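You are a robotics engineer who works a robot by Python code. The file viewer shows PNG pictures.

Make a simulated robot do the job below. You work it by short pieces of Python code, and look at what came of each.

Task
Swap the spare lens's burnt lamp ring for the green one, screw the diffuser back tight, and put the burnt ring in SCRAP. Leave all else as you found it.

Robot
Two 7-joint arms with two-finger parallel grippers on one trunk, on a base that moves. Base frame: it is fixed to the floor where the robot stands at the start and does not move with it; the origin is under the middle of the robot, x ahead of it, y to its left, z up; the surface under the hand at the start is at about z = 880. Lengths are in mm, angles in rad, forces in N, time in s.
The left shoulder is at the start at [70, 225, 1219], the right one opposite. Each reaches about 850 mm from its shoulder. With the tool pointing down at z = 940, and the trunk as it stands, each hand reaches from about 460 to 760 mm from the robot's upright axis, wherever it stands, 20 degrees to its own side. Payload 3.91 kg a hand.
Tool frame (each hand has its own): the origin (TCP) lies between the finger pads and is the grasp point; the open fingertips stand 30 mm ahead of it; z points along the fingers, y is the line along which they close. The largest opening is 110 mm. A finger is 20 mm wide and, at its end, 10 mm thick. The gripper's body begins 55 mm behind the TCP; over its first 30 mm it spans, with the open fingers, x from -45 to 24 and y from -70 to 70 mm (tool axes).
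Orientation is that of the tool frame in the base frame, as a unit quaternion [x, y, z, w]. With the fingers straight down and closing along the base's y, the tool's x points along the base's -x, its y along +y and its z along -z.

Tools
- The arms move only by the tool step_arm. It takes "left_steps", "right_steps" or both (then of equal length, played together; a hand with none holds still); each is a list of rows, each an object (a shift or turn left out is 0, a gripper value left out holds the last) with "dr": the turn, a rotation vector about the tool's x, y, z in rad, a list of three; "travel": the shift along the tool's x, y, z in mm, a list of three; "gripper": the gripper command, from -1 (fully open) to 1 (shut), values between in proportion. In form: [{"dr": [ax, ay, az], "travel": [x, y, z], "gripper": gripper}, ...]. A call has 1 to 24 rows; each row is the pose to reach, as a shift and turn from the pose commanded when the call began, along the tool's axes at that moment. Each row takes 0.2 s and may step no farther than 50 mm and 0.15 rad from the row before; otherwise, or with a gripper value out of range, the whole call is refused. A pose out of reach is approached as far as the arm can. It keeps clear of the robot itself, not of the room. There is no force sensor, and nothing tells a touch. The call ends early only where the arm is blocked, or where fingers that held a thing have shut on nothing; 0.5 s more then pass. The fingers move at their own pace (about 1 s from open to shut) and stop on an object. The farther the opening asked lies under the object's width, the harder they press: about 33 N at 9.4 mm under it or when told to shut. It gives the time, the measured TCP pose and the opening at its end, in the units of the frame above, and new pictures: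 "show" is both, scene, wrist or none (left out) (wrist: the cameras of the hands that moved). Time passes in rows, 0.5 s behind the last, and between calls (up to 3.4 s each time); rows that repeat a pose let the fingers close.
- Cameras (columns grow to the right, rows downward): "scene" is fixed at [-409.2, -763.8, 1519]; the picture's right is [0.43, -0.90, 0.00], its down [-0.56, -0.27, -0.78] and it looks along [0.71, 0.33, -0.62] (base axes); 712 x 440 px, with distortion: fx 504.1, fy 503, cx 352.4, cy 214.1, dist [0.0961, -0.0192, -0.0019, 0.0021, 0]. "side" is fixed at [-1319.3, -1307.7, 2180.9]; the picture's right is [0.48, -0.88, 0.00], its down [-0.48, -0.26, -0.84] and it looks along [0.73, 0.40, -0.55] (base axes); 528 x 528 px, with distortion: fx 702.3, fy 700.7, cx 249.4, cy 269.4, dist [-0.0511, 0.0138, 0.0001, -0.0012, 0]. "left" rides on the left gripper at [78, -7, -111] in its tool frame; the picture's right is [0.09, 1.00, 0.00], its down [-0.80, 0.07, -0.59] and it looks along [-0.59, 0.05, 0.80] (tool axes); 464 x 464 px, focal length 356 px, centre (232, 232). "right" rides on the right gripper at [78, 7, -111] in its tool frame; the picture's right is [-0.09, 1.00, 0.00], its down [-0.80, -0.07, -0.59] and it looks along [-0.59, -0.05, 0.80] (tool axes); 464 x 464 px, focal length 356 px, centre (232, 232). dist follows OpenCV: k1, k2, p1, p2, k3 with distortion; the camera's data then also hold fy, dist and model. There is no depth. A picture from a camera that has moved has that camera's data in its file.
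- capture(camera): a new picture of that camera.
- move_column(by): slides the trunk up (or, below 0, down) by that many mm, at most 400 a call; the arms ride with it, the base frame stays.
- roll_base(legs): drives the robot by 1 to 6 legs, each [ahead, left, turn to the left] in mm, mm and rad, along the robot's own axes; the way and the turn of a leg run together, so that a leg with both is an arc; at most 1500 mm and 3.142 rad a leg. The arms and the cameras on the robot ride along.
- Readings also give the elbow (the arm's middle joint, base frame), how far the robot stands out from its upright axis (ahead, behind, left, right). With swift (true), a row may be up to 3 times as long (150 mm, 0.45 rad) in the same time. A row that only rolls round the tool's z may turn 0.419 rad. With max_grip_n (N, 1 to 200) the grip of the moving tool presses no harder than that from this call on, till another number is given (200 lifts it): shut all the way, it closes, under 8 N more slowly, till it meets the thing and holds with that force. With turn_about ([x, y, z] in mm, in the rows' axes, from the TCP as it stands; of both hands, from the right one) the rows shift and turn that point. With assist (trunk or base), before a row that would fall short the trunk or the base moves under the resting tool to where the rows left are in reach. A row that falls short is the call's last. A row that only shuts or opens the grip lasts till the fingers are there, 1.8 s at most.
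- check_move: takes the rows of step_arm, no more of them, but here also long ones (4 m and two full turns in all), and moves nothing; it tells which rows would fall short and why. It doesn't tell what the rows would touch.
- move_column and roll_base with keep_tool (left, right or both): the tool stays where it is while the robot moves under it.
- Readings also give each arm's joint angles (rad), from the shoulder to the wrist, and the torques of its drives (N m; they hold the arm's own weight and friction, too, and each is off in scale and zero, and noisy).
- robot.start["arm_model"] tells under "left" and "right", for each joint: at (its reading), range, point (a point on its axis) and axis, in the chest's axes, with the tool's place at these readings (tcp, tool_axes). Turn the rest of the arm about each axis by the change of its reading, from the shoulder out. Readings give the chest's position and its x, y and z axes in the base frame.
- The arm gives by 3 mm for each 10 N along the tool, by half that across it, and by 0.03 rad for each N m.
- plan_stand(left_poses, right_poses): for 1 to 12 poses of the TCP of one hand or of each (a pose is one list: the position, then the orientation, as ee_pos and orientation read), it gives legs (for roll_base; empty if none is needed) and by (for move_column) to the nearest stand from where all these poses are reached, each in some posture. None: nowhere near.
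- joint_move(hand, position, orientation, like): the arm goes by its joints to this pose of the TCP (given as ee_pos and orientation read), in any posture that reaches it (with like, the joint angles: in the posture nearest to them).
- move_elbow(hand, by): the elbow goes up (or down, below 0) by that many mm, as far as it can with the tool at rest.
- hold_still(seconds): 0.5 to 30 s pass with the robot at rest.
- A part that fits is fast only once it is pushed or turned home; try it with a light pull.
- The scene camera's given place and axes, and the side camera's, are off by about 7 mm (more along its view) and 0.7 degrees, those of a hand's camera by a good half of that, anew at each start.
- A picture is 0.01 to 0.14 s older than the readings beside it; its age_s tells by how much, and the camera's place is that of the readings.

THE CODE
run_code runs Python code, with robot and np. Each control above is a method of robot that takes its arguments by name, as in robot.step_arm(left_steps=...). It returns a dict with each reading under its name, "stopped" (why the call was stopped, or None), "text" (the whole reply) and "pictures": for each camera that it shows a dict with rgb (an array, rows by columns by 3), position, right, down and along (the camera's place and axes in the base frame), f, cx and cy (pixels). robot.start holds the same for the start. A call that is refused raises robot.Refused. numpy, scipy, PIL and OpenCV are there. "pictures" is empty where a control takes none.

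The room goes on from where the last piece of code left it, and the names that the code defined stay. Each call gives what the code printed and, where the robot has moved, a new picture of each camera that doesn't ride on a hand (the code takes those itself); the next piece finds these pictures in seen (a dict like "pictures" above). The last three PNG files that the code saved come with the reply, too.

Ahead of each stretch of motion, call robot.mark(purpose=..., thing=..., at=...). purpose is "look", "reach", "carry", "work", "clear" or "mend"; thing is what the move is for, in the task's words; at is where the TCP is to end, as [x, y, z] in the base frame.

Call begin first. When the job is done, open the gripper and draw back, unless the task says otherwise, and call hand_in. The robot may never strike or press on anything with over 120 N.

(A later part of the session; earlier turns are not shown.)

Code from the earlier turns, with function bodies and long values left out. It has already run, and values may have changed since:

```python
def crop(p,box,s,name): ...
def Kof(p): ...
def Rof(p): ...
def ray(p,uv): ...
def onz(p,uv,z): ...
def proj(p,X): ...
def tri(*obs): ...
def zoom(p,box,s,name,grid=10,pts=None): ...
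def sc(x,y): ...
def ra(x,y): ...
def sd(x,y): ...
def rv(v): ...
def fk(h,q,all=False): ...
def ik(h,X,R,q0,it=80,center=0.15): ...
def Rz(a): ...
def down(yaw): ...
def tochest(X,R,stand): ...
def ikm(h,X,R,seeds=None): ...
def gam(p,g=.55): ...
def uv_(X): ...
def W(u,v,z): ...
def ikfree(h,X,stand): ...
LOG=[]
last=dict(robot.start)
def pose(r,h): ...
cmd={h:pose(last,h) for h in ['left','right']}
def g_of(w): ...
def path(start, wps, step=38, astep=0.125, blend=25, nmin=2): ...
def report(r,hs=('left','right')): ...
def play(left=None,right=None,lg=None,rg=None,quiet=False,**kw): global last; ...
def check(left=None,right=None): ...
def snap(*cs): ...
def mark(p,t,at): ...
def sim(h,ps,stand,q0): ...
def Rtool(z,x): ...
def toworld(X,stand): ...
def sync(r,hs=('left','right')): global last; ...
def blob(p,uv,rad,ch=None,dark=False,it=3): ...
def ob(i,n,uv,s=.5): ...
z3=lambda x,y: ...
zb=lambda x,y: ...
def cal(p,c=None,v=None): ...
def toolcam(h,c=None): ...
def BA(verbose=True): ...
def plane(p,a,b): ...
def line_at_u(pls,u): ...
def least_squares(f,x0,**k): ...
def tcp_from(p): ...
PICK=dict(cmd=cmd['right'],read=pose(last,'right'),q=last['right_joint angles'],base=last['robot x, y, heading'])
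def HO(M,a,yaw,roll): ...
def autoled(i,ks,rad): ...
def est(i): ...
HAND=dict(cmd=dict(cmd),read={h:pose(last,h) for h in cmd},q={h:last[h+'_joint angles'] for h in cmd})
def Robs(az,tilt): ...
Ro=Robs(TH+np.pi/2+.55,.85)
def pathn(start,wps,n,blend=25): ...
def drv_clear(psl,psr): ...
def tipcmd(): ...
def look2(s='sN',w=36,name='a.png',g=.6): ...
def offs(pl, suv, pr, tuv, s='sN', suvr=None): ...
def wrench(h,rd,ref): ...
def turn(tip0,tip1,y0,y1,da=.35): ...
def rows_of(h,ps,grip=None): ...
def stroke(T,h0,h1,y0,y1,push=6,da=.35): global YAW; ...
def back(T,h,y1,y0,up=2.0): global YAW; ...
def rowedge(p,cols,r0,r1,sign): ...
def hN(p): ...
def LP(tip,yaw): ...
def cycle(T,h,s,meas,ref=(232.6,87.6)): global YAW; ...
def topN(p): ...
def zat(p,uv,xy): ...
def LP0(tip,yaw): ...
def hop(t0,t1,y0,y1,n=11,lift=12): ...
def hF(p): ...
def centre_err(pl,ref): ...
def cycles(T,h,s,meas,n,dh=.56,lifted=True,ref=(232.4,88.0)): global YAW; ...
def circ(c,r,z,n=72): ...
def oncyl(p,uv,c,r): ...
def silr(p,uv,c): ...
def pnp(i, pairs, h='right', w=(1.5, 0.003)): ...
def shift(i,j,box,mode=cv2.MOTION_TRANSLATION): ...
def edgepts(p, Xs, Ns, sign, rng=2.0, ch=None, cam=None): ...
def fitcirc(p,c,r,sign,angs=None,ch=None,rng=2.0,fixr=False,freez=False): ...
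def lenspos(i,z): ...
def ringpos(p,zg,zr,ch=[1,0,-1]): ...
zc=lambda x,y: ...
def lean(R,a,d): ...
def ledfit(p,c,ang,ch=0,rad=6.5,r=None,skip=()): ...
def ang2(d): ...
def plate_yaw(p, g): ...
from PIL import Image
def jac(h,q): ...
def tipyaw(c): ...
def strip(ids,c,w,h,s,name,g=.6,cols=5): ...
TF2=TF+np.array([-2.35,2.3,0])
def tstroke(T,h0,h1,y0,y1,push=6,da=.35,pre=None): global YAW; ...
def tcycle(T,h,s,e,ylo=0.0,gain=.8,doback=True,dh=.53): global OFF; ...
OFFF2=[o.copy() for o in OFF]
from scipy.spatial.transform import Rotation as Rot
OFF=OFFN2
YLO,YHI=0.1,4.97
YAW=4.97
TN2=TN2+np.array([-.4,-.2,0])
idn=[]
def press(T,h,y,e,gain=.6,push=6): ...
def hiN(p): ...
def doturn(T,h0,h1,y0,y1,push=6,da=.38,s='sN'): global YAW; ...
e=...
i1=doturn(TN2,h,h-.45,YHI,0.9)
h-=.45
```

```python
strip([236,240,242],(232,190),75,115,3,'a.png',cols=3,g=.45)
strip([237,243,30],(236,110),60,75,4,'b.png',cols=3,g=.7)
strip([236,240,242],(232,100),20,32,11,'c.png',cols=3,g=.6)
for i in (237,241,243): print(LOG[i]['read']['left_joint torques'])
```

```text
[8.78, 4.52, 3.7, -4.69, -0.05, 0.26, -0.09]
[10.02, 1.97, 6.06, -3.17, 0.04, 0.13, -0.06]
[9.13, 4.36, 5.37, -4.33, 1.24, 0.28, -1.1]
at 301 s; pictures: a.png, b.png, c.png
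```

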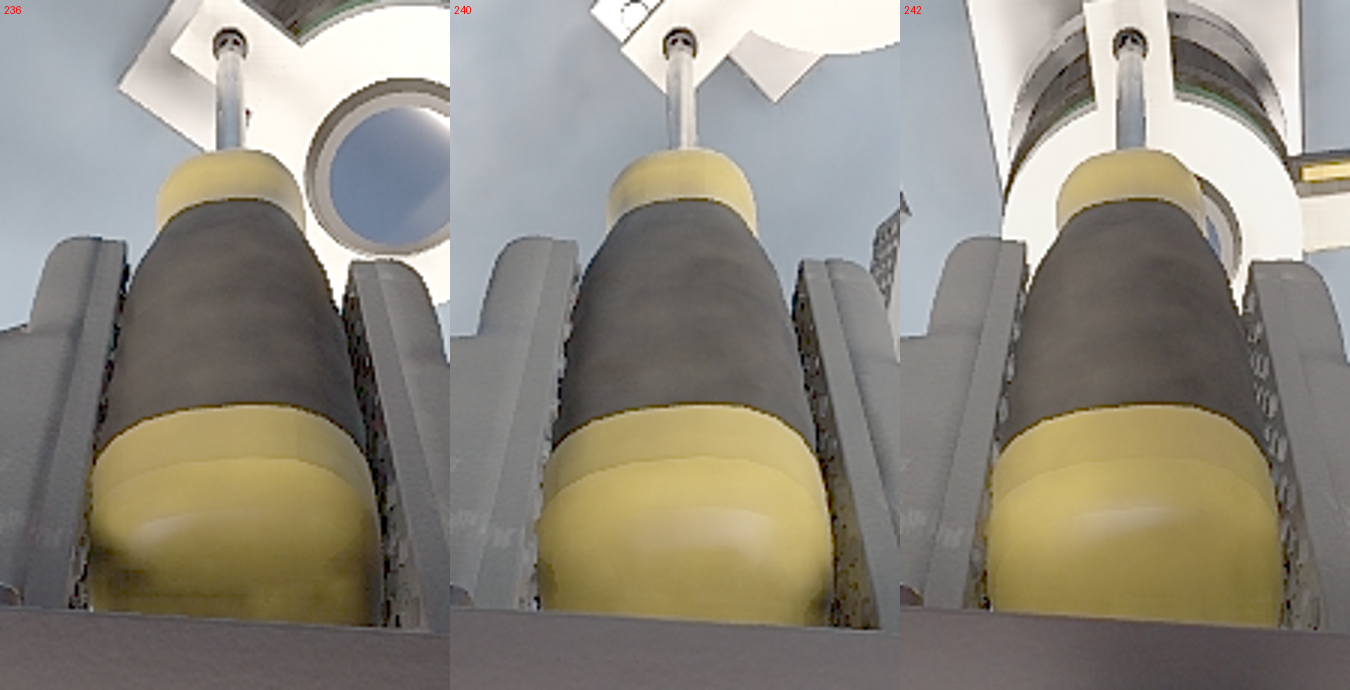

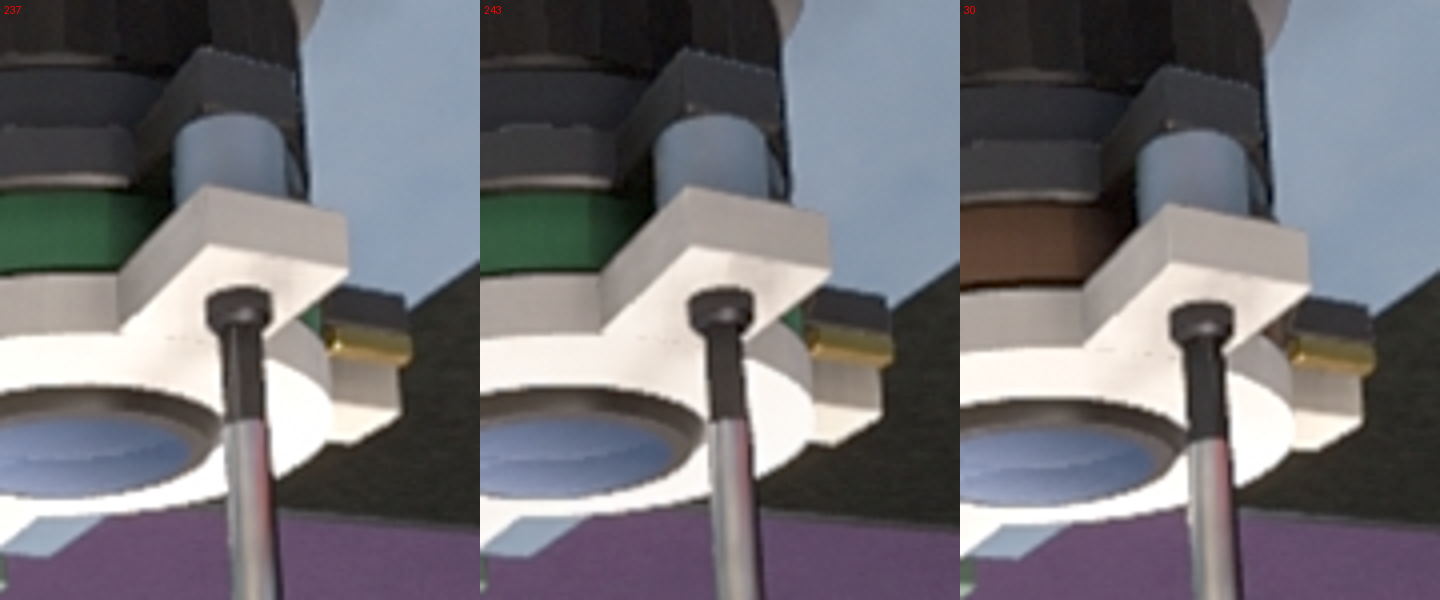

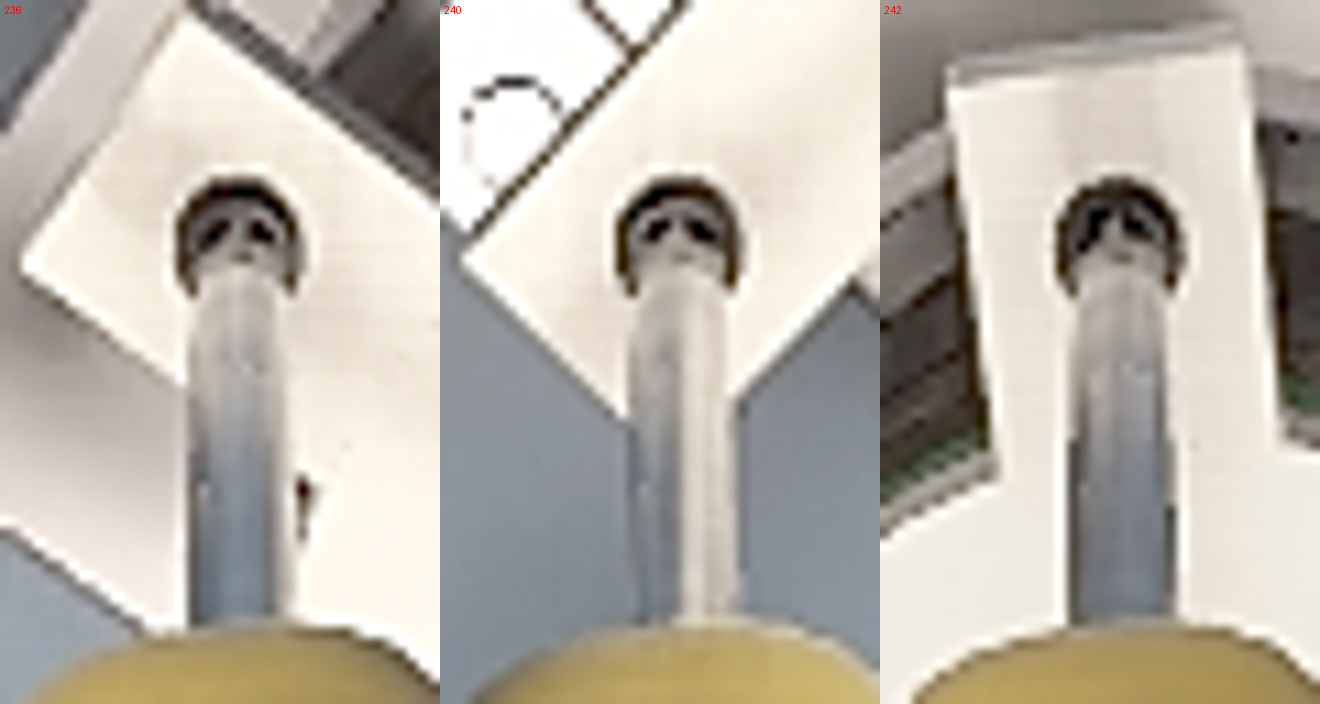

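```python
tcur=tipyaw(cmd['left'])[0]
t0=np.array([tcur[0],tcur[1],TN2[2]+0.2+2]); t1=TF2+OFFF2[1]+[0,0,.63+2]
ps=[LP0(tcur+[0,0,1.5],1.0),LP0(t0,1.04)]+hop(t0,t1,1.04,4.86,n=10,lift=10)
prev=cmd['left']
for q in ps:
    t,y,_=tipyaw(q); print(np.round(t,1),round(y,2),round(Rot.from_matrix(q[1]@prev[1].T).magnitude(),3)); prev=q
mark('reach','far diffuser screw, with the screwdriver',ps[-1][0])
r=play(left=ps,swift=True)
OFFN2=[o.copy() for o in OFF]
OFF=OFFF2; YLO,YHI=0.0,4.86; YAW=4.86
o=look2('sF',w=28)
e=centre_err(LOG[-2],(232.6,88.0))
strip([len(LOG)-1,21,36,239],(236,110),20,24,9,'b.png',cols=5)
```

```text
[ 251.4 -350.6  978.5] 1.0 0.1
[ 251.4 -350.6  985. ] 1.04 0.04
[ 251.8 -349.9  988.1] 1.45 0.406
[ 255.1 -342.7  990.9] 1.85 0.406
[ 261.2 -329.4  993.2] 2.26 0.406
[ 269.  -312.4  994.6] 2.67 0.406
[ 277.6 -293.7  995.2] 3.07 0.406
[ 285.8 -275.8  994.7] 3.48 0.406
[ 292.7 -260.8  993.3] 3.88 0.406
[ 297.3 -250.8  991.2] 4.29 0.406
[ 298.5 -248.1  988.4] 4.7 0.406
[ 298.5 -248.1  985.4] 4.86 0.163
left [ 302.  -247.1 1157. ] dev [ 2.6  0.4 -0.4] [ 0.006  0.    -0.   ] open 29.1 q [ 2.31  0.25 -1.78  2.02 -1.22  0.63  2.09]
  t 304.4 stopped None chest [-35.5, -194.4, 1280.1]
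ids [('left', 244), ('right', 245)]
tip by cam pose [ 300.169 -248.571  985.109] cmd [ 298.547 -248.103  985.377] z [-0.003  0.003 -1.   ]
blob [233.21  88.51] err [ 0.53 -0.25  0.  ]
at 304 s; pictures: scene, side, a.png, b.png
```

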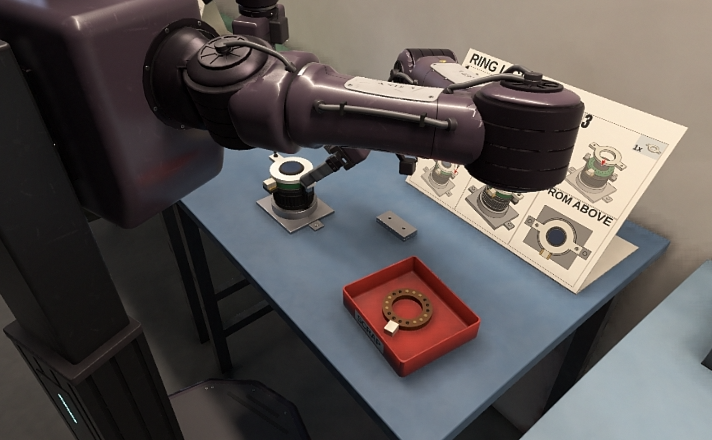

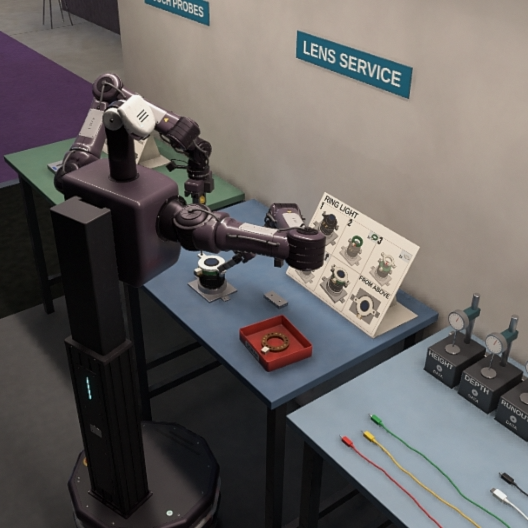

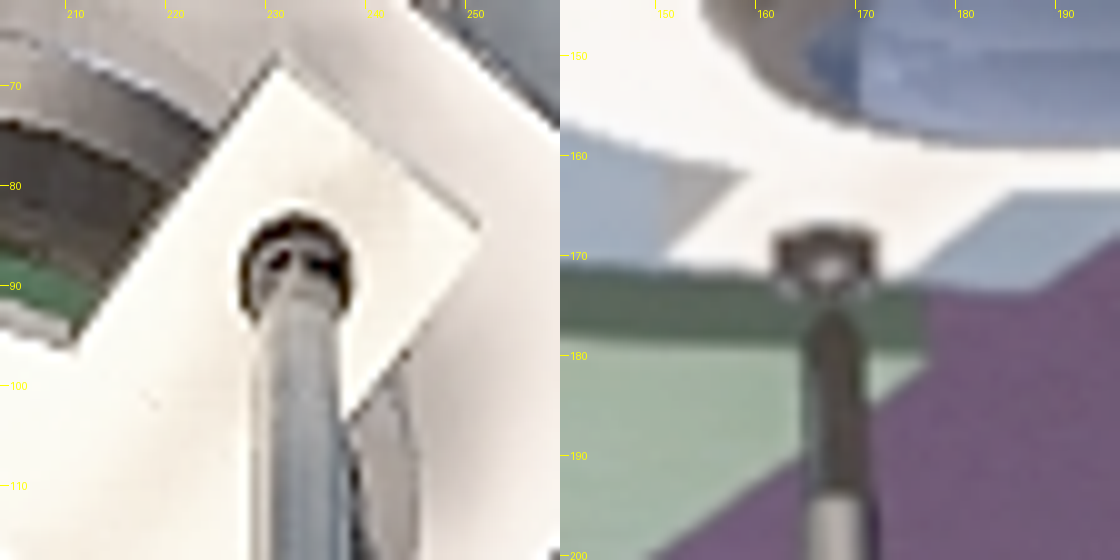

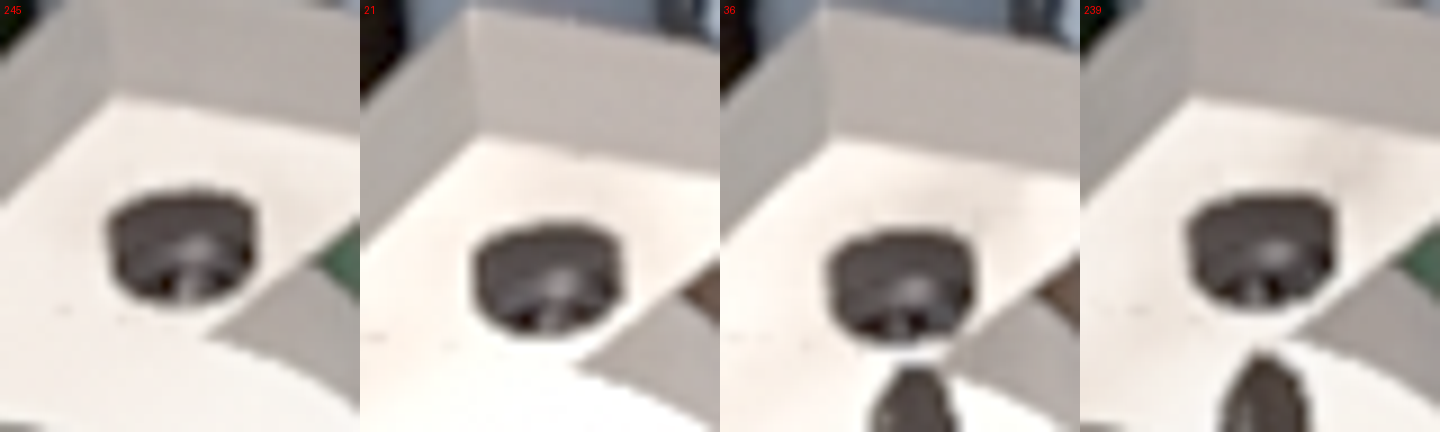

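```python
mark('work','far diffuser screw',LP(TF2+[0,0,-6],0.9)[0])
h=.63
b=press(TF2,h,YHI,e)
assert np.linalg.norm(b-[232.9,89.1])<1.0
i1=doturn(TF2,h,h-.25,YHI,2.48,s='sF'); h-=.25
strip([211,i1-2,i1,72,70],(168,168),12,18,12,'a.png',cols=5)
strip([210,i1-3,i1-1],(232,90),14,14,12,'b.png',cols=5)
```

```text
ids [('left', 246), ('right', 247)]
pressed 247 blob [233.34  88.84] dz 3.5
ids [('left', 248), ('right', 249)]
turned 249 yaw 2.48 tq7 -0.1 lag [ 0.002 -0.005  0.004] dz 2.7 blob [233.17  88.94] meas 28.55 open 29.1
at 307 s; pictures: scene, side, a.png, b.png
```

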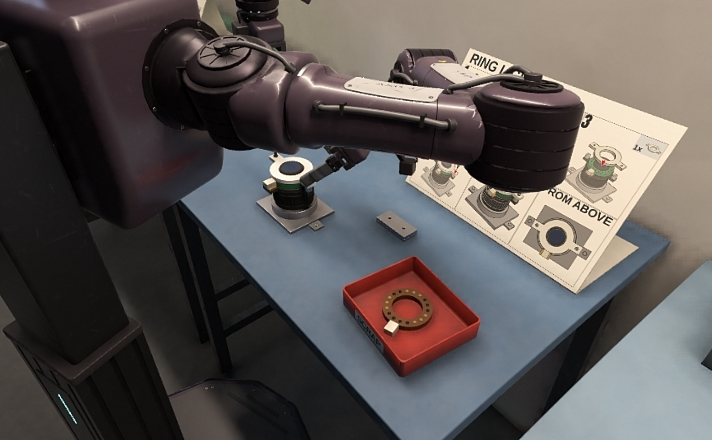

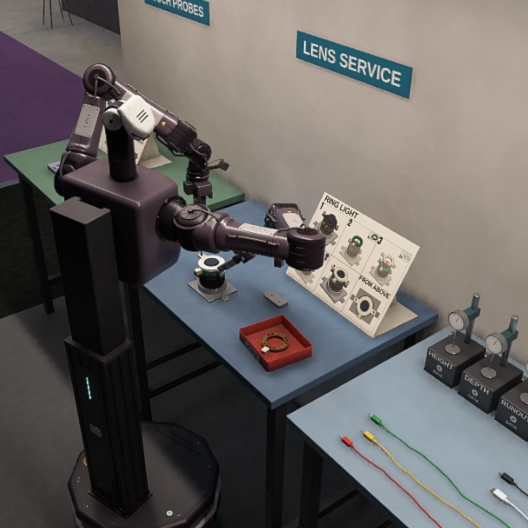

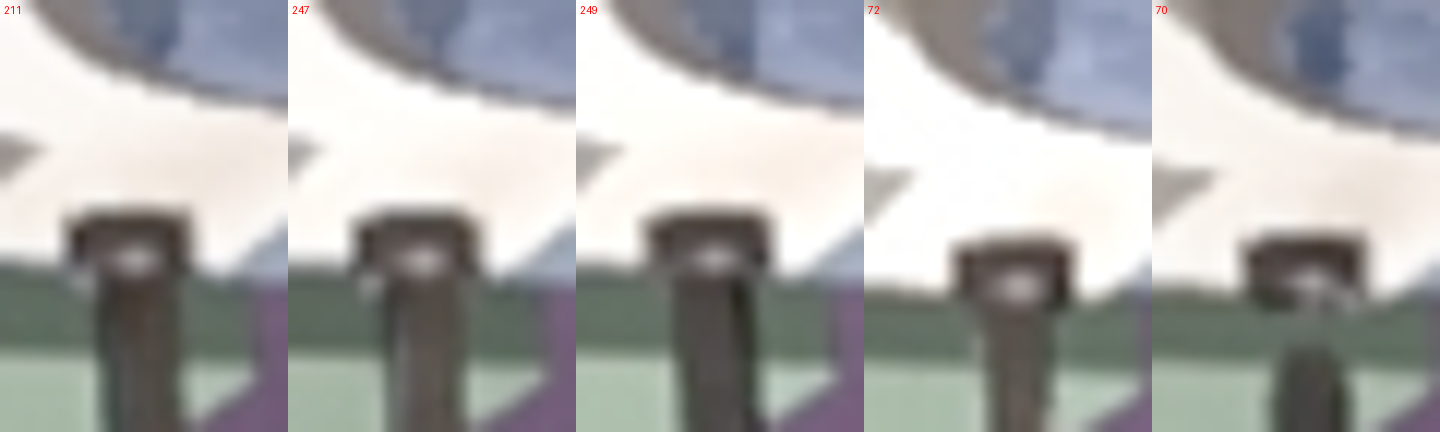

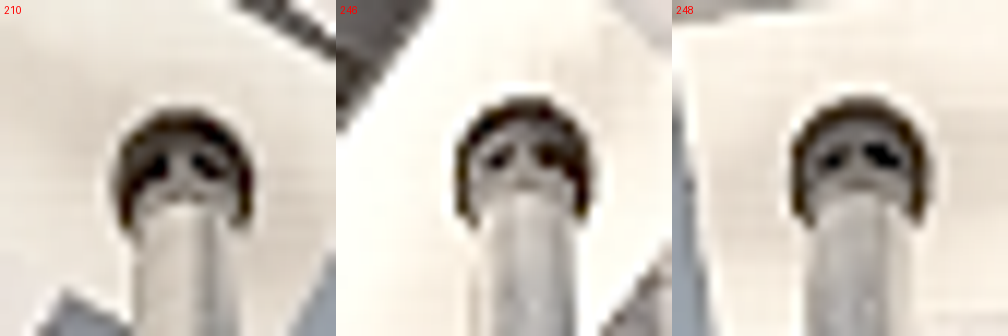

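```python
idf=[]
for y1 in (1.75,1.3,0.92,0.55,0.2,-0.15):
    dh=(YAW-y1)*.111
    i=doturn(TF2,h,max(h-dh,0),YAW,y1,s='sF',da=.39); h=max(h-dh,0); idf.append(i)
    if abs(last['left_joint torques'][6])>.2: break
strip(idf,(168,168),12,18,10,'a.png',cols=6)
strip([i-1 for i in idf],(232,88),14,20,8,'b.png',cols=6)
```

```text
ids [('left', 250), ('right', 251)]
turned 251 yaw 1.75 tq7 -0.27 lag [ 0.002 -0.007  0.012] dz 2.8 blob [233.19  88.76] meas 28.6 open 29.1
at 308 s; pictures: scene, side, a.png, b.png
```

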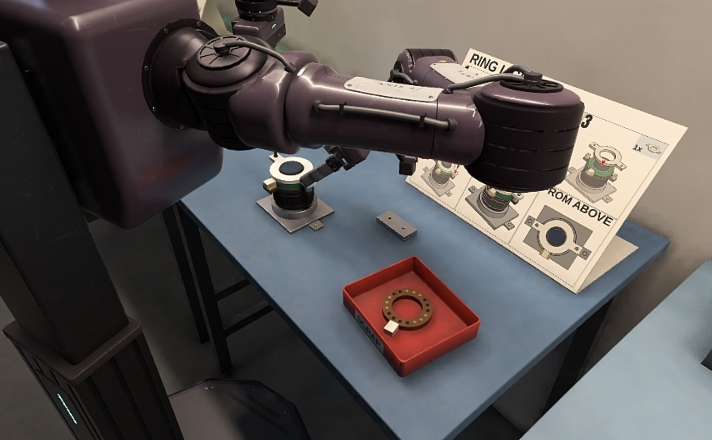

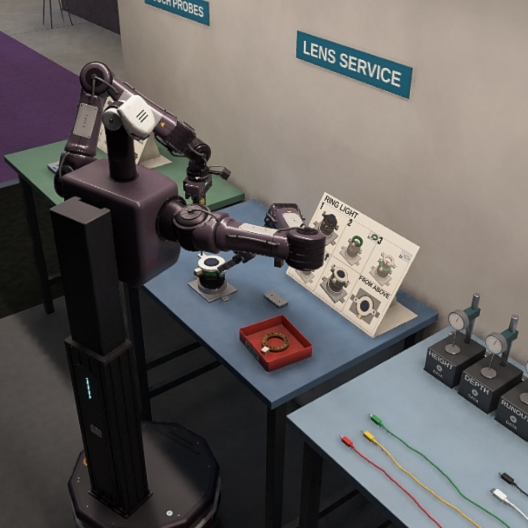

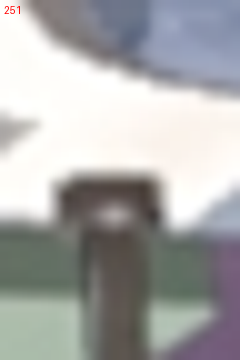

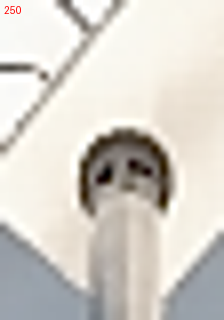

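```python
y1=1.40
i=doturn(TF2,h,max(h-.04,0),YAW,y1,s='sF',da=.39); h=max(h-.04,0); idf.append(i)
strip(idf,(168,168),12,18,10,'a.png',cols=6)
strip([i-1 for i in idf],(232,88),14,20,10,'b.png',cols=6)
```

```text
ids [('left', 252), ('right', 253)]
turned 253 yaw 1.4 tq7 -0.41 lag [ 0.003 -0.     0.015] dz 2.8 blob [233.17  88.68] meas 28.59 open 29.1
at 309 s; pictures: scene, side, a.png, b.png
```

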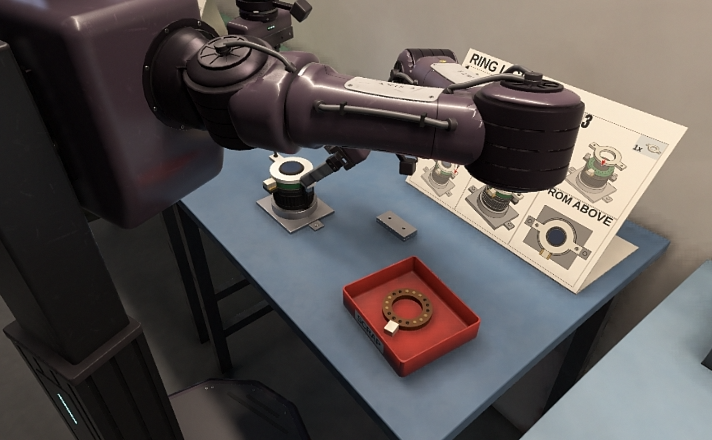

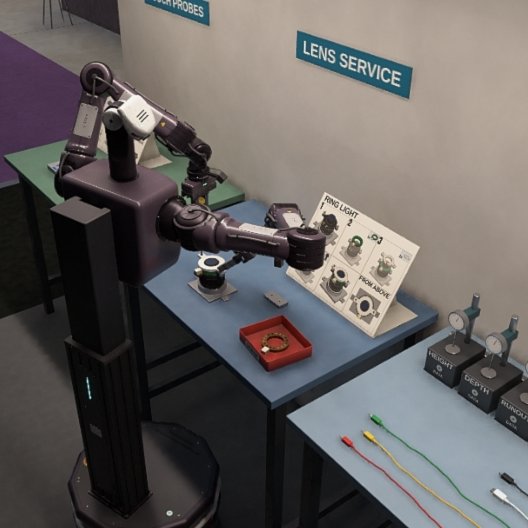

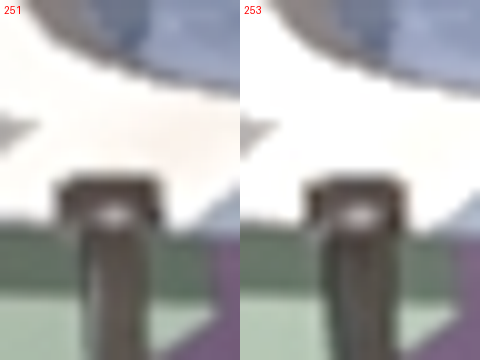

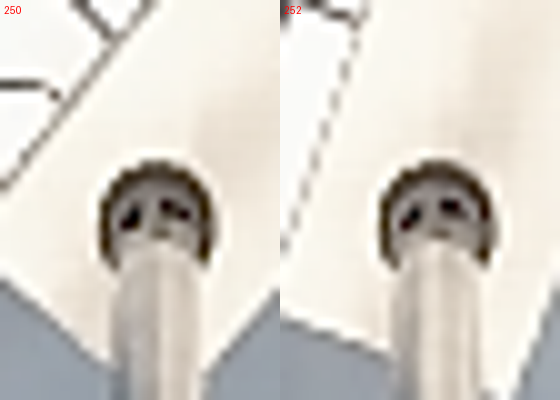

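```python
y1=1.02
i=doturn(TF2,h,max(h-.04,0),YAW,y1,s='sF',da=.39); h=max(h-.04,0); idf.append(i)
strip(idf,(168,168),12,18,10,'a.png',cols=6)
strip([i-1 for i in idf]+[242,69],(232,88),14,20,10,'b.png',cols=6)
```

```text
ids [('left', 254), ('right', 255)]
turned 255 yaw 1.02 tq7 -0.55 lag [-0.002 -0.008  0.02 ] dz 2.6 blob [233.08  88.59] meas 28.42 open 29.1
at 309 s; pictures: scene, side, a.png, b.png
```

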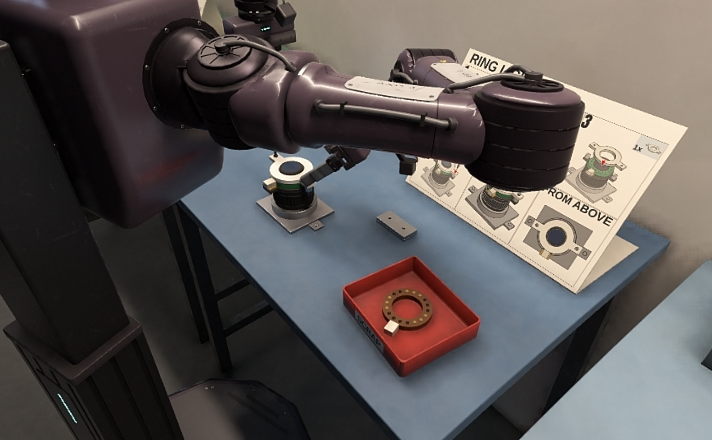

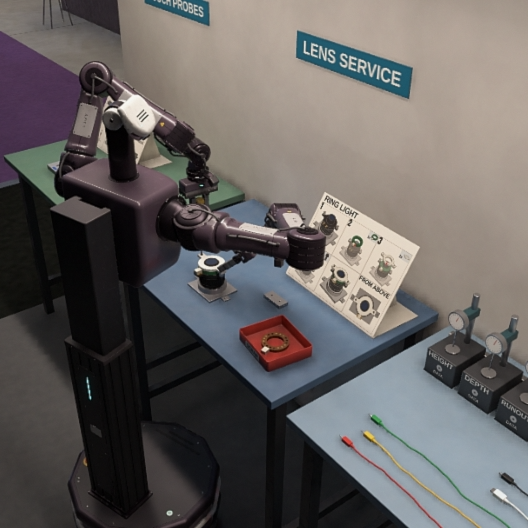

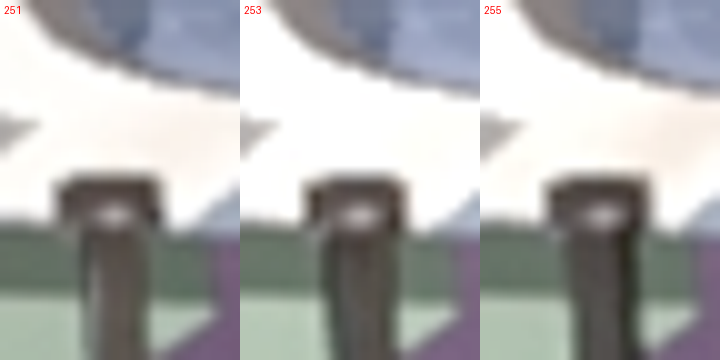

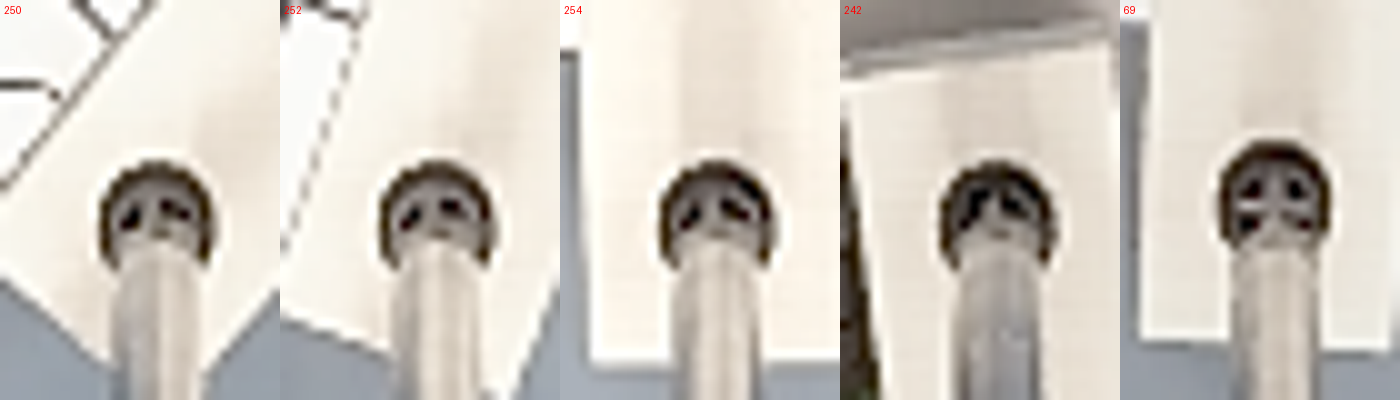

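```python
y1=0.90
i=doturn(TF2,h,max(h-.02,0),YAW,y1,s='sF',da=.39); h=max(h-.02,0); idf.append(i)
strip([i-1 for i in idf[1:]]+[242,69],(232,88),14,20,10,'b.png',cols=6)
```

```text
ids [('left', 256), ('right', 257)]
turned 257 yaw 0.9 tq7 -0.62 lag [-0.006 -0.005  0.022] dz 2.7 blob [233.05  88.52] meas 28.69 open 29.1
at 310 s; pictures: scene, side, b.png
```

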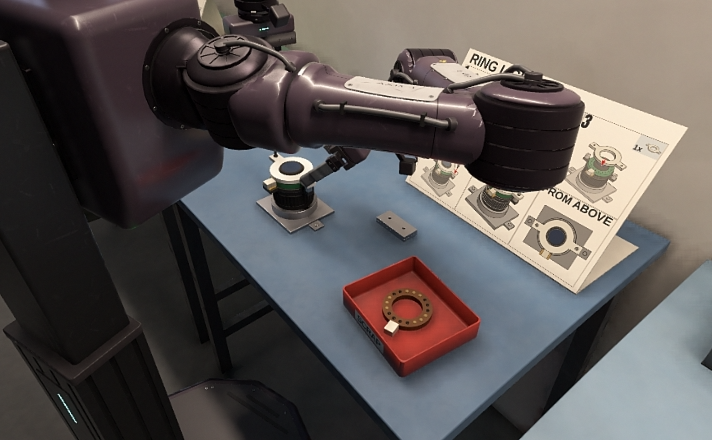

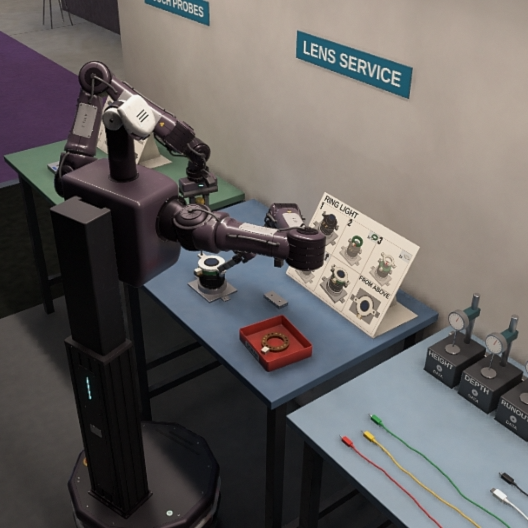

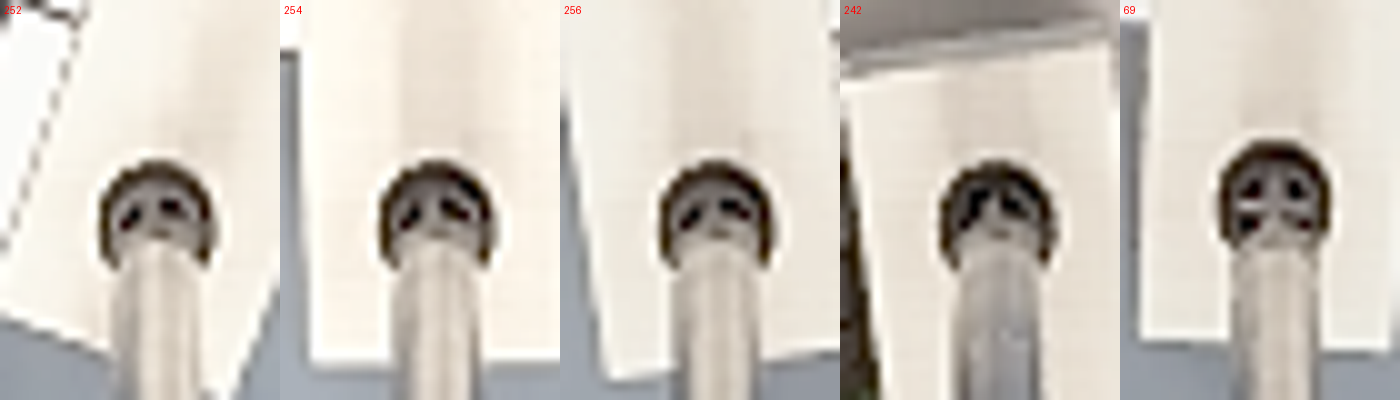

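```python
y1=0.25
i=doturn(TF2,h,max(h-.07,0),YAW,y1,s='sF',da=.35); h=max(h-.07,0); idf.append(i)
strip([i-1 for i in idf[2:]]+[242,69],(232,88),14,20,10,'b.png',cols=6)
```

```text
ids [('left', 258), ('right', 259)]
turned 259 yaw 0.25 tq7 -0.89 lag [-0.003 -0.006  0.035] dz 2.3 blob [233.08  88.77] meas 28.61 open 29.1
at 311 s; pictures: scene, side, b.png
```

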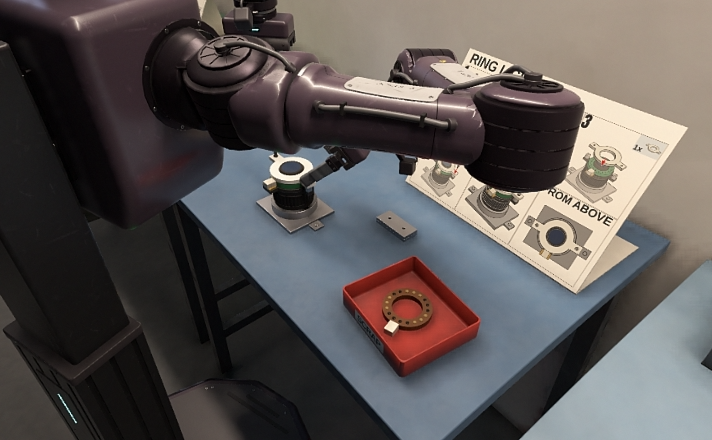

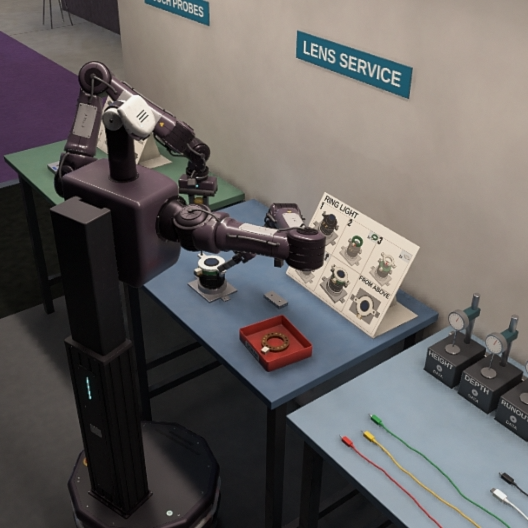

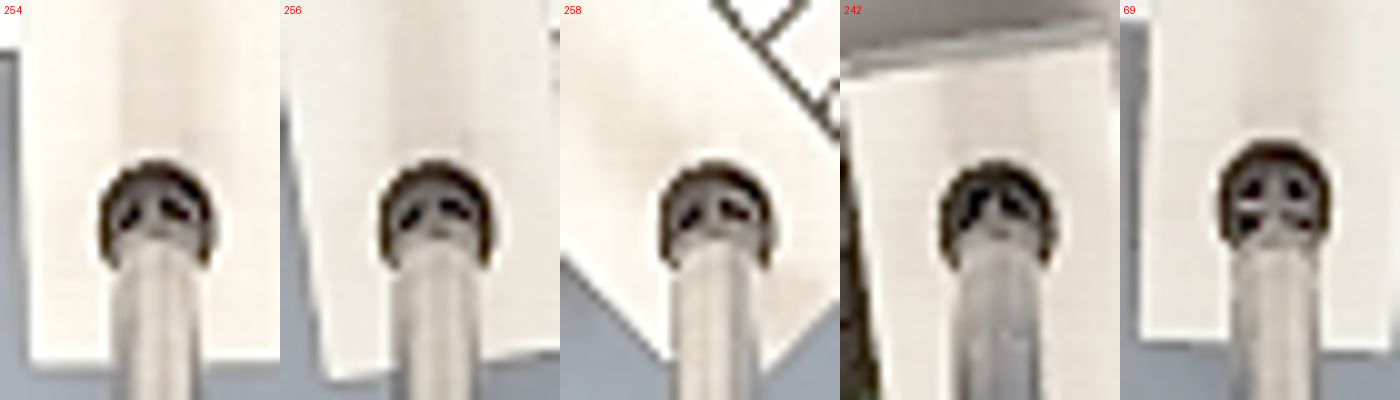

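```python
d={21:0,24:0,36:5.37,40:10.08,44:14.79,46:14.79,50:19.5,52:19.5,56:24.21,58:24.21,62:28.9,64:28.9,68:33.6,70:33.6}
print([(i,a,topN(LOG[i])) for i,a in d.items()])
xs=[(a,topN(LOG[i])) for i,a in d.items() if 1<a<25]
c=np.polyfit(*zip(*xs),1); print(c,'seat at',(topN(LOG[21])-c[1])/c[0])
np.set_printoptions(precision=3,suppress=True)
print(HAND.keys()); print(HAND['cmd']); print(HAND['q']); print(HAND['read'] if not isinstance(HAND['read'],dict) or 'text' not in HAND['read'] else HAND['read']['text'])
print(PICK.keys()); print(PICK['cmd']); print({k:v for k,v in PICK.items() if k!='cmd'})
for q in LOG[:22]:
    if 'read' in q and q['read']:
        rd=q['read']; print(q['id'],q['cam'],rd['clock'],'L',rd['left_ee_pos'],rd['left_opening'],np.round(rd['left_joint angles'],2),'R',rd['right_ee_pos'],rd['right_opening'],np.round(rd['right_joint angles'],2),rd['robot x, y, heading'],rd['chest position'][2])
```

```text
[(21, 0, np.float64(21.03)), (24, 0, np.float64(20.99)), (36, 5.37, np.float64(21.7)), (40, 10.08, np.float64(22.87)), (44, 14.79, np.float64(24.17)), (46, 14.79, np.float64(23.83)), (50, 19.5, np.float64(25.1)), (52, 19.5, np.float64(24.84)), (56, 24.21, np.float64(26.23)), (58, 24.21, np.float64(25.11)), (62, 28.9, np.float64(26.73)), (64, 28.9, np.float64(26.64)), (68, 33.6, np.float64(26.86)), (70, 33.6, np.float64(26.37))]
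[ 0.209 20.772] seat at 1.2368402745995504
dict_keys(['cmd', 'read', 'q'])
{'left': (array([ 492.939, -216.991, 1143.484]), array([[-0.955, -0.296, -0.004],
       [-0.214,  0.699, -0.682],
       [ 0.204, -0.651, -0.731]])), 'right': (array([ 496.797, -266.077, 1124.977]), array([[ 0.   , -0.955, -0.296],
       [-0.682, -0.216,  0.699],
       [-0.732,  0.201, -0.651]]))}
{'left': [2.393, 0.716, -2.217, 1.986, -0.386, 0.648, -2.749], 'right': [1.88, 0.754, -1.691, 1.689, -0.988, 0.913, 1.161]}
{'left': (array([ 490.9, -216. , 1143.1]), array([[-0.956, -0.293, -0.004],
       [-0.211,  0.699, -0.683],
       [ 0.202, -0.653, -0.73 ]])), 'right': (array([ 499.4, -266.2, 1126.3]), array([[ 0.003, -0.955, -0.297],
       [-0.686, -0.218,  0.694],
       [-0.728,  0.201, -0.656]]))}
dict_keys(['cmd', 'read', 'q', 'base'])
(array([ 692.95 , -378.274,  917.648]), array([[-0.42 , -0.9  ,  0.116],
       [-0.905,  0.425,  0.014],
       [-0.062, -0.1  , -0.993]]))
{'read': (array([ 695.1, -376.5,  920. ]), array([[-0.42 , -0.901,  0.113],
       [-0.906,  0.424,  0.015],
       [-0.062, -0.096, -0.993]])), 'q': [1.749, 0.185, -2.201, 0.902, -1.084, 0.428, 1.239], 'base': [35.9, -226.2, -0.003]}
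0 scene 0.0 L [373.1, -50.4, 1215.6] 109.9 [ 2.85  0.02 -2.13  1.75 -0.7   1.17 -2.82] R [266.0, -413.3, 1156.4] 110.0 [ 0.59  2.38 -0.24  2.26 -1.46  0.8   1.96] [0.3, 1.5, 0.002] 1218.9
1 side 0.0 L [373.1, -50.4, 1215.6] 109.9 [ 2.85  0.02 -2.13  1.75 -0.7   1.17 -2.82] R [266.0, -413.3, 1156.4] 110.0 [ 0.59  2.38 -0.24  2.26 -1.46  0.8   1.96] [0.3, 1.5, 0.002] 1218.9
2 left 0.0 L [373.1, -50.4, 1215.6] 109.9 [ 2.85  0.02 -2.13  1.75 -0.7   1.17 -2.82] R [266.0, -413.3, 1156.4] 110.0 [ 0.59  2.38 -0.24  2.26 -1.46  0.8   1.96] [0.3, 1.5, 0.002] 1218.9
3 right 0.0 L [373.1, -50.4, 1215.6] 109.9 [ 2.85  0.02 -2.13  1.75 -0.7   1.17 -2.82] R [266.0, -413.3, 1156.4] 110.0 [ 0.59  2.38 -0.24  2.26 -1.46  0.8   1.96] [0.3, 1.5, 0.002] 1218.9
4 right 7.5 L [407.7, -278.1, 1216.8] 109.9 [ 2.85  0.02 -2.13  1.75 -0.71  1.17 -2.81] R [630.5, -374.4, 1064.9] 110.0 [ 2.15  0.27 -2.21  1.31 -1.26  0.53  1.46] [35.9, -226.3, -0.003] 1218.2
5 left 7.5 L [407.7, -278.1, 1216.8] 109.9 [ 2.85  0.02 -2.13  1.75 -0.71  1.17 -2.81] R [630.5, -374.4, 1064.9] 110.0 [ 2.15  0.27 -2.21  1.31 -1.26  0.53  1.46] [35.9, -226.3, -0.003] 1218.2
6 right 9.7 L [409.4, -277.0, 1216.2] 109.9 [ 2.85  0.02 -2.13  1.75 -0.71  1.16 -2.81] R [694.8, -376.3, 919.7] 46.3 [ 1.75  0.19 -2.2   0.91 -1.08  0.42  1.24] [35.9, -226.2, -0.003] 1217.8
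7 left 9.7 L [409.4, -277.0, 1216.2] 109.9 [ 2.85  0.02 -2.13  1.75 -0.71  1.16 -2.81] R [694.8, -376.3, 919.7] 46.3 [ 1.75  0.19 -2.2   0.91 -1.08  0.42  1.24] [35.9, -226.2, -0.003] 1217.8
8 right 11.1 L [409.3, -276.9, 1216.1] 109.9 [ 2.85  0.02 -2.12  1.75 -0.71  1.16 -2.81] R [695.1, -376.5, 920.0] 27.2 [ 1.75  0.18 -2.2   0.9  -1.08  0.43  1.24] [35.9, -226.2, -0.003] 1217.8
9 left 11.1 L [409.3, -276.9, 1216.1] 109.9 [ 2.85  0.02 -2.12  1.75 -0.71  1.16 -2.81] R [695.1, -376.5, 920.0] 27.2 [ 1.75  0.18 -2.2   0.9  -1.08  0.43  1.24] [35.9, -226.2, -0.003] 1217.8
10 right 14.9 L [488.6, -163.2, 1201.9] 56.2 [ 2.57  0.83 -2.26  1.96 -0.48  0.84 -2.79] R [499.0, -266.8, 1126.0] 27.1 [ 1.88  0.75 -1.69  1.69 -0.99  0.92  1.16] [35.9, -226.2, -0.003] 1218.1
11 left 14.9 L [488.6, -163.2, 1201.9] 56.2 [ 2.57  0.83 -2.26  1.96 -0.48  0.84 -2.79] R [499.0, -266.8, 1126.0] 27.1 [ 1.88  0.75 -1.69  1.69 -0.99  0.92  1.16] [35.9, -226.2, -0.003] 1218.1
12 scene 14.9 L [488.6, -163.2, 1201.9] 56.2 [ 2.57  0.83 -2.26  1.96 -0.48  0.84 -2.79] R [499.0, -266.8, 1126.0] 27.1 [ 1.88  0.75 -1.69  1.69 -0.99  0.92  1.16] [35.9, -226.2, -0.003] 1218.1
13 side 14.9 L [488.6, -163.2, 1201.9] 56.2 [ 2.57  0.83 -2.26  1.96 -0.48  0.84 -2.79] R [499.0, -266.8, 1126.0] 27.1 [ 1.88  0.75 -1.69  1.69 -0.99  0.92  1.16] [35.9, -226.2, -0.003] 1218.1
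14 right 17.2 L [490.9, -216.0, 1143.1] 30.3 [ 2.39  0.72 -2.22  1.99 -0.39  0.65 -2.75] R [499.4, -266.2, 1126.3] 27.1 [ 1.88  0.75 -1.69  1.69 -0.99  0.91  1.16] [35.9, -226.2, -0.003] 1218.0
15 left 17.2 L [490.9, -216.0, 1143.1] 30.3 [ 2.39  0.72 -2.22  1.99 -0.39  0.65 -2.75] R [499.4, -266.2, 1126.3] 27.1 [ 1.88  0.75 -1.69  1.69 -0.99  0.91  1.16] [35.9, -226.2, -0.003] 1218.0
16 left 19.2 L [491.0, -216.4, 1143.1] 30.3 [ 2.39  0.72 -2.22  1.98 -0.39  0.65 -2.75] R [517.6, -307.6, 1164.1] 60.3 [ 2.    0.76 -1.75  1.57 -1.11  1.06  1.03] [35.9, -226.2, -0.003] 1218.0
17 right 19.2 L [491.0, -216.4, 1143.1] 30.3 [ 2.39  0.72 -2.22  1.98 -0.39  0.65 -2.75] R [517.6, -307.6, 1164.1] 60.3 [ 2.    0.76 -1.75  1.57 -1.11  1.06  1.03] [35.9, -226.2, -0.003] 1218.0
18 left 22.2 L [410.3, -241.0, 1203.5] 30.2 [ 2.4   0.71 -2.23  1.98 -0.37  0.65 -2.74] R [426.4, -334.1, 1224.4] 60.3 [ 2.01  0.76 -1.78  1.58 -1.09  1.06  1.04] [-39.5, -189.5, -0.125] 1280.1
19 right 22.2 L [410.3, -241.0, 1203.5] 30.2 [ 2.4   0.71 -2.23  1.98 -0.37  0.65 -2.74] R [426.4, -334.1, 1224.4] 60.3 [ 2.01  0.76 -1.78  1.58 -1.09  1.06  1.04] [-39.5, -189.5, -0.125] 1280.1
20 left 24.8 L [257.7, -347.4, 1168.7] 30.2 [ 2.65 -0.12 -1.95  1.86 -0.67  0.86 -2.65] R [262.0, -390.2, 1037.6] 104.0 [ 1.7   1.42 -1.91  2.25 -0.89  0.58  0.7 ] [-39.1, -189.5, -0.125] 1279.4
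21 right 24.8 L [257.7, -347.4, 1168.7] 30.2 [ 2.65 -0.12 -1.95  1.86 -0.67  0.86 -2.65] R [262.0, -390.2, 1037.6] 104.0 [ 1.7   1.42 -1.91  2.25 -0.89  0.58  0.7 ] [-39.1, -189.5, -0.125] 1279.4
at 311 s; pictures: none, as the robot has not moved
```

```python
def handpts(P,op):
    X,R=P; pts=[]
    for s in (-1,1):
        for z in np.linspace(-55,30,8):
            for x in (-10,10):
                for y in (op/2,op/2+(10 if z>0 else 18)): pts.append([x,s*y,z])
    for z in np.linspace(-200,-55,8):
        for x in np.linspace(-45,35,4):
            for y in np.linspace(-70,70,7):
                k=1 if z>-120 else .65
                pts.append([x,y*k,z])
    for d in np.r_[np.eye(3),-np.eye(3)]: pts.append(np.array([88,0,-122])+28*d)
    return X+np.array(pts)@R.T
def drvpts(Pl):
    X,R=Pl; zs=np.linspace(-35,172,42)
    return X+np.outer(zs,R[:,2]),np.where(zs<72,15,3)
def clear(psl,psr,ops,opl=30):
    for a,b,op in zip(psl,psr,ops):
        hp=handpts(b,op); dp,rad=drvpts(a)
        d1=(np.linalg.norm(dp[:,None]-hp[None],axis=2)-rad[:,None]).min()
        d2=np.linalg.norm(handpts(a,opl)[:,None]-hp[None],axis=2).min()
        print('tip',np.round(dp[-1]),'R',np.round(b[0]),'driver-right',round(d1),'hand-hand',round(d2),'right min z',round(hp[:,2].min()))
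GL,GR=LOG[18]['cmd']['left'],LOG[18]['cmd']['right']
print(GL[0],GR[0])
tcur=tipyaw(cmd['left'])[0]
psl=[LP0(tcur+[0,0,1.5],0.34),LP0(tcur+[0,0,10],0.38),LP0(tcur+[3,0,30],0.36)]
n=8
psl+=pathn(psl[-1],[GL],n)
from scipy.spatial.transform import Slerp
def slerp(Ra,Rb,t): return Slerp([0,1],Rot.from_matrix([Ra,Rb]))(t).as_matrix()
midR=(np.array([335.,-400,1170]),slerp(Ro,GR[1],.6))
psr=[cmd['right']]+pathn(cmd['right'],[midR,GR],len(psl)-1)
ops=[104,104,100,90,80,70]+[60]*(len(psl)-6)
clear(psl,psr,ops)
print(check(left=psl,right=psr)['text'])
strip([16,18,258],(232,190),75,115,3,'a.png',cols=3,g=.45)
Image.fromarray(np.concatenate([gam(LOG[19],.7),gam(LOG[14],.7),gam(LOG[8],.7)],1)).save('b.png')
```

```text
[ 410.3 -241.  1203.5] [ 426.4 -334.1 1224.4]
tip [ 297. -247.  978.] R [ 261. -389. 1037.] driver-right 105 hand-hand 123 right min z 1010
tip [ 297. -247.  987.] R [ 270. -391. 1053.] driver-right 106 hand-hand 117 right min z 1025
tip [ 300. -247. 1007.] R [ 285. -393. 1080.] driver-right 108 hand-hand 115 right min z 1050
tip [ 309. -258. 1009.] R [ 300. -395. 1107.] driver-right 101 hand-hand 107 right min z 1076
tip [ 323. -275. 1015.] R [ 315. -397. 1133.] driver-right 94 hand-hand 100 right min z 1102
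tip [ 337. -292. 1023.] R [ 330. -398. 1159.] driver-right 91 hand-hand 92 right min z 1127
tip [ 351. -308. 1032.] R [ 349. -389. 1178.] driver-right 82 hand-hand 82 right min z 1146
tip [ 364. -324. 1043.] R [ 372. -374. 1192.] driver-right 67 hand-hand 66 right min z 1159
tip [ 377. -338. 1056.] R [ 394. -358. 1205.] driver-right 57 hand-hand 51 right min z 1171
tip [ 390. -352. 1071.] R [ 416. -341. 1218.] driver-right 51 hand-hand 41 right min z 1184
tip [ 395. -357. 1078.] R [ 426. -334. 1224.] driver-right 46 hand-hand 35 right min z 1190
every row is in reach
every row is in reach
at 311 s; pictures: scene, side, a.png, b.png
```

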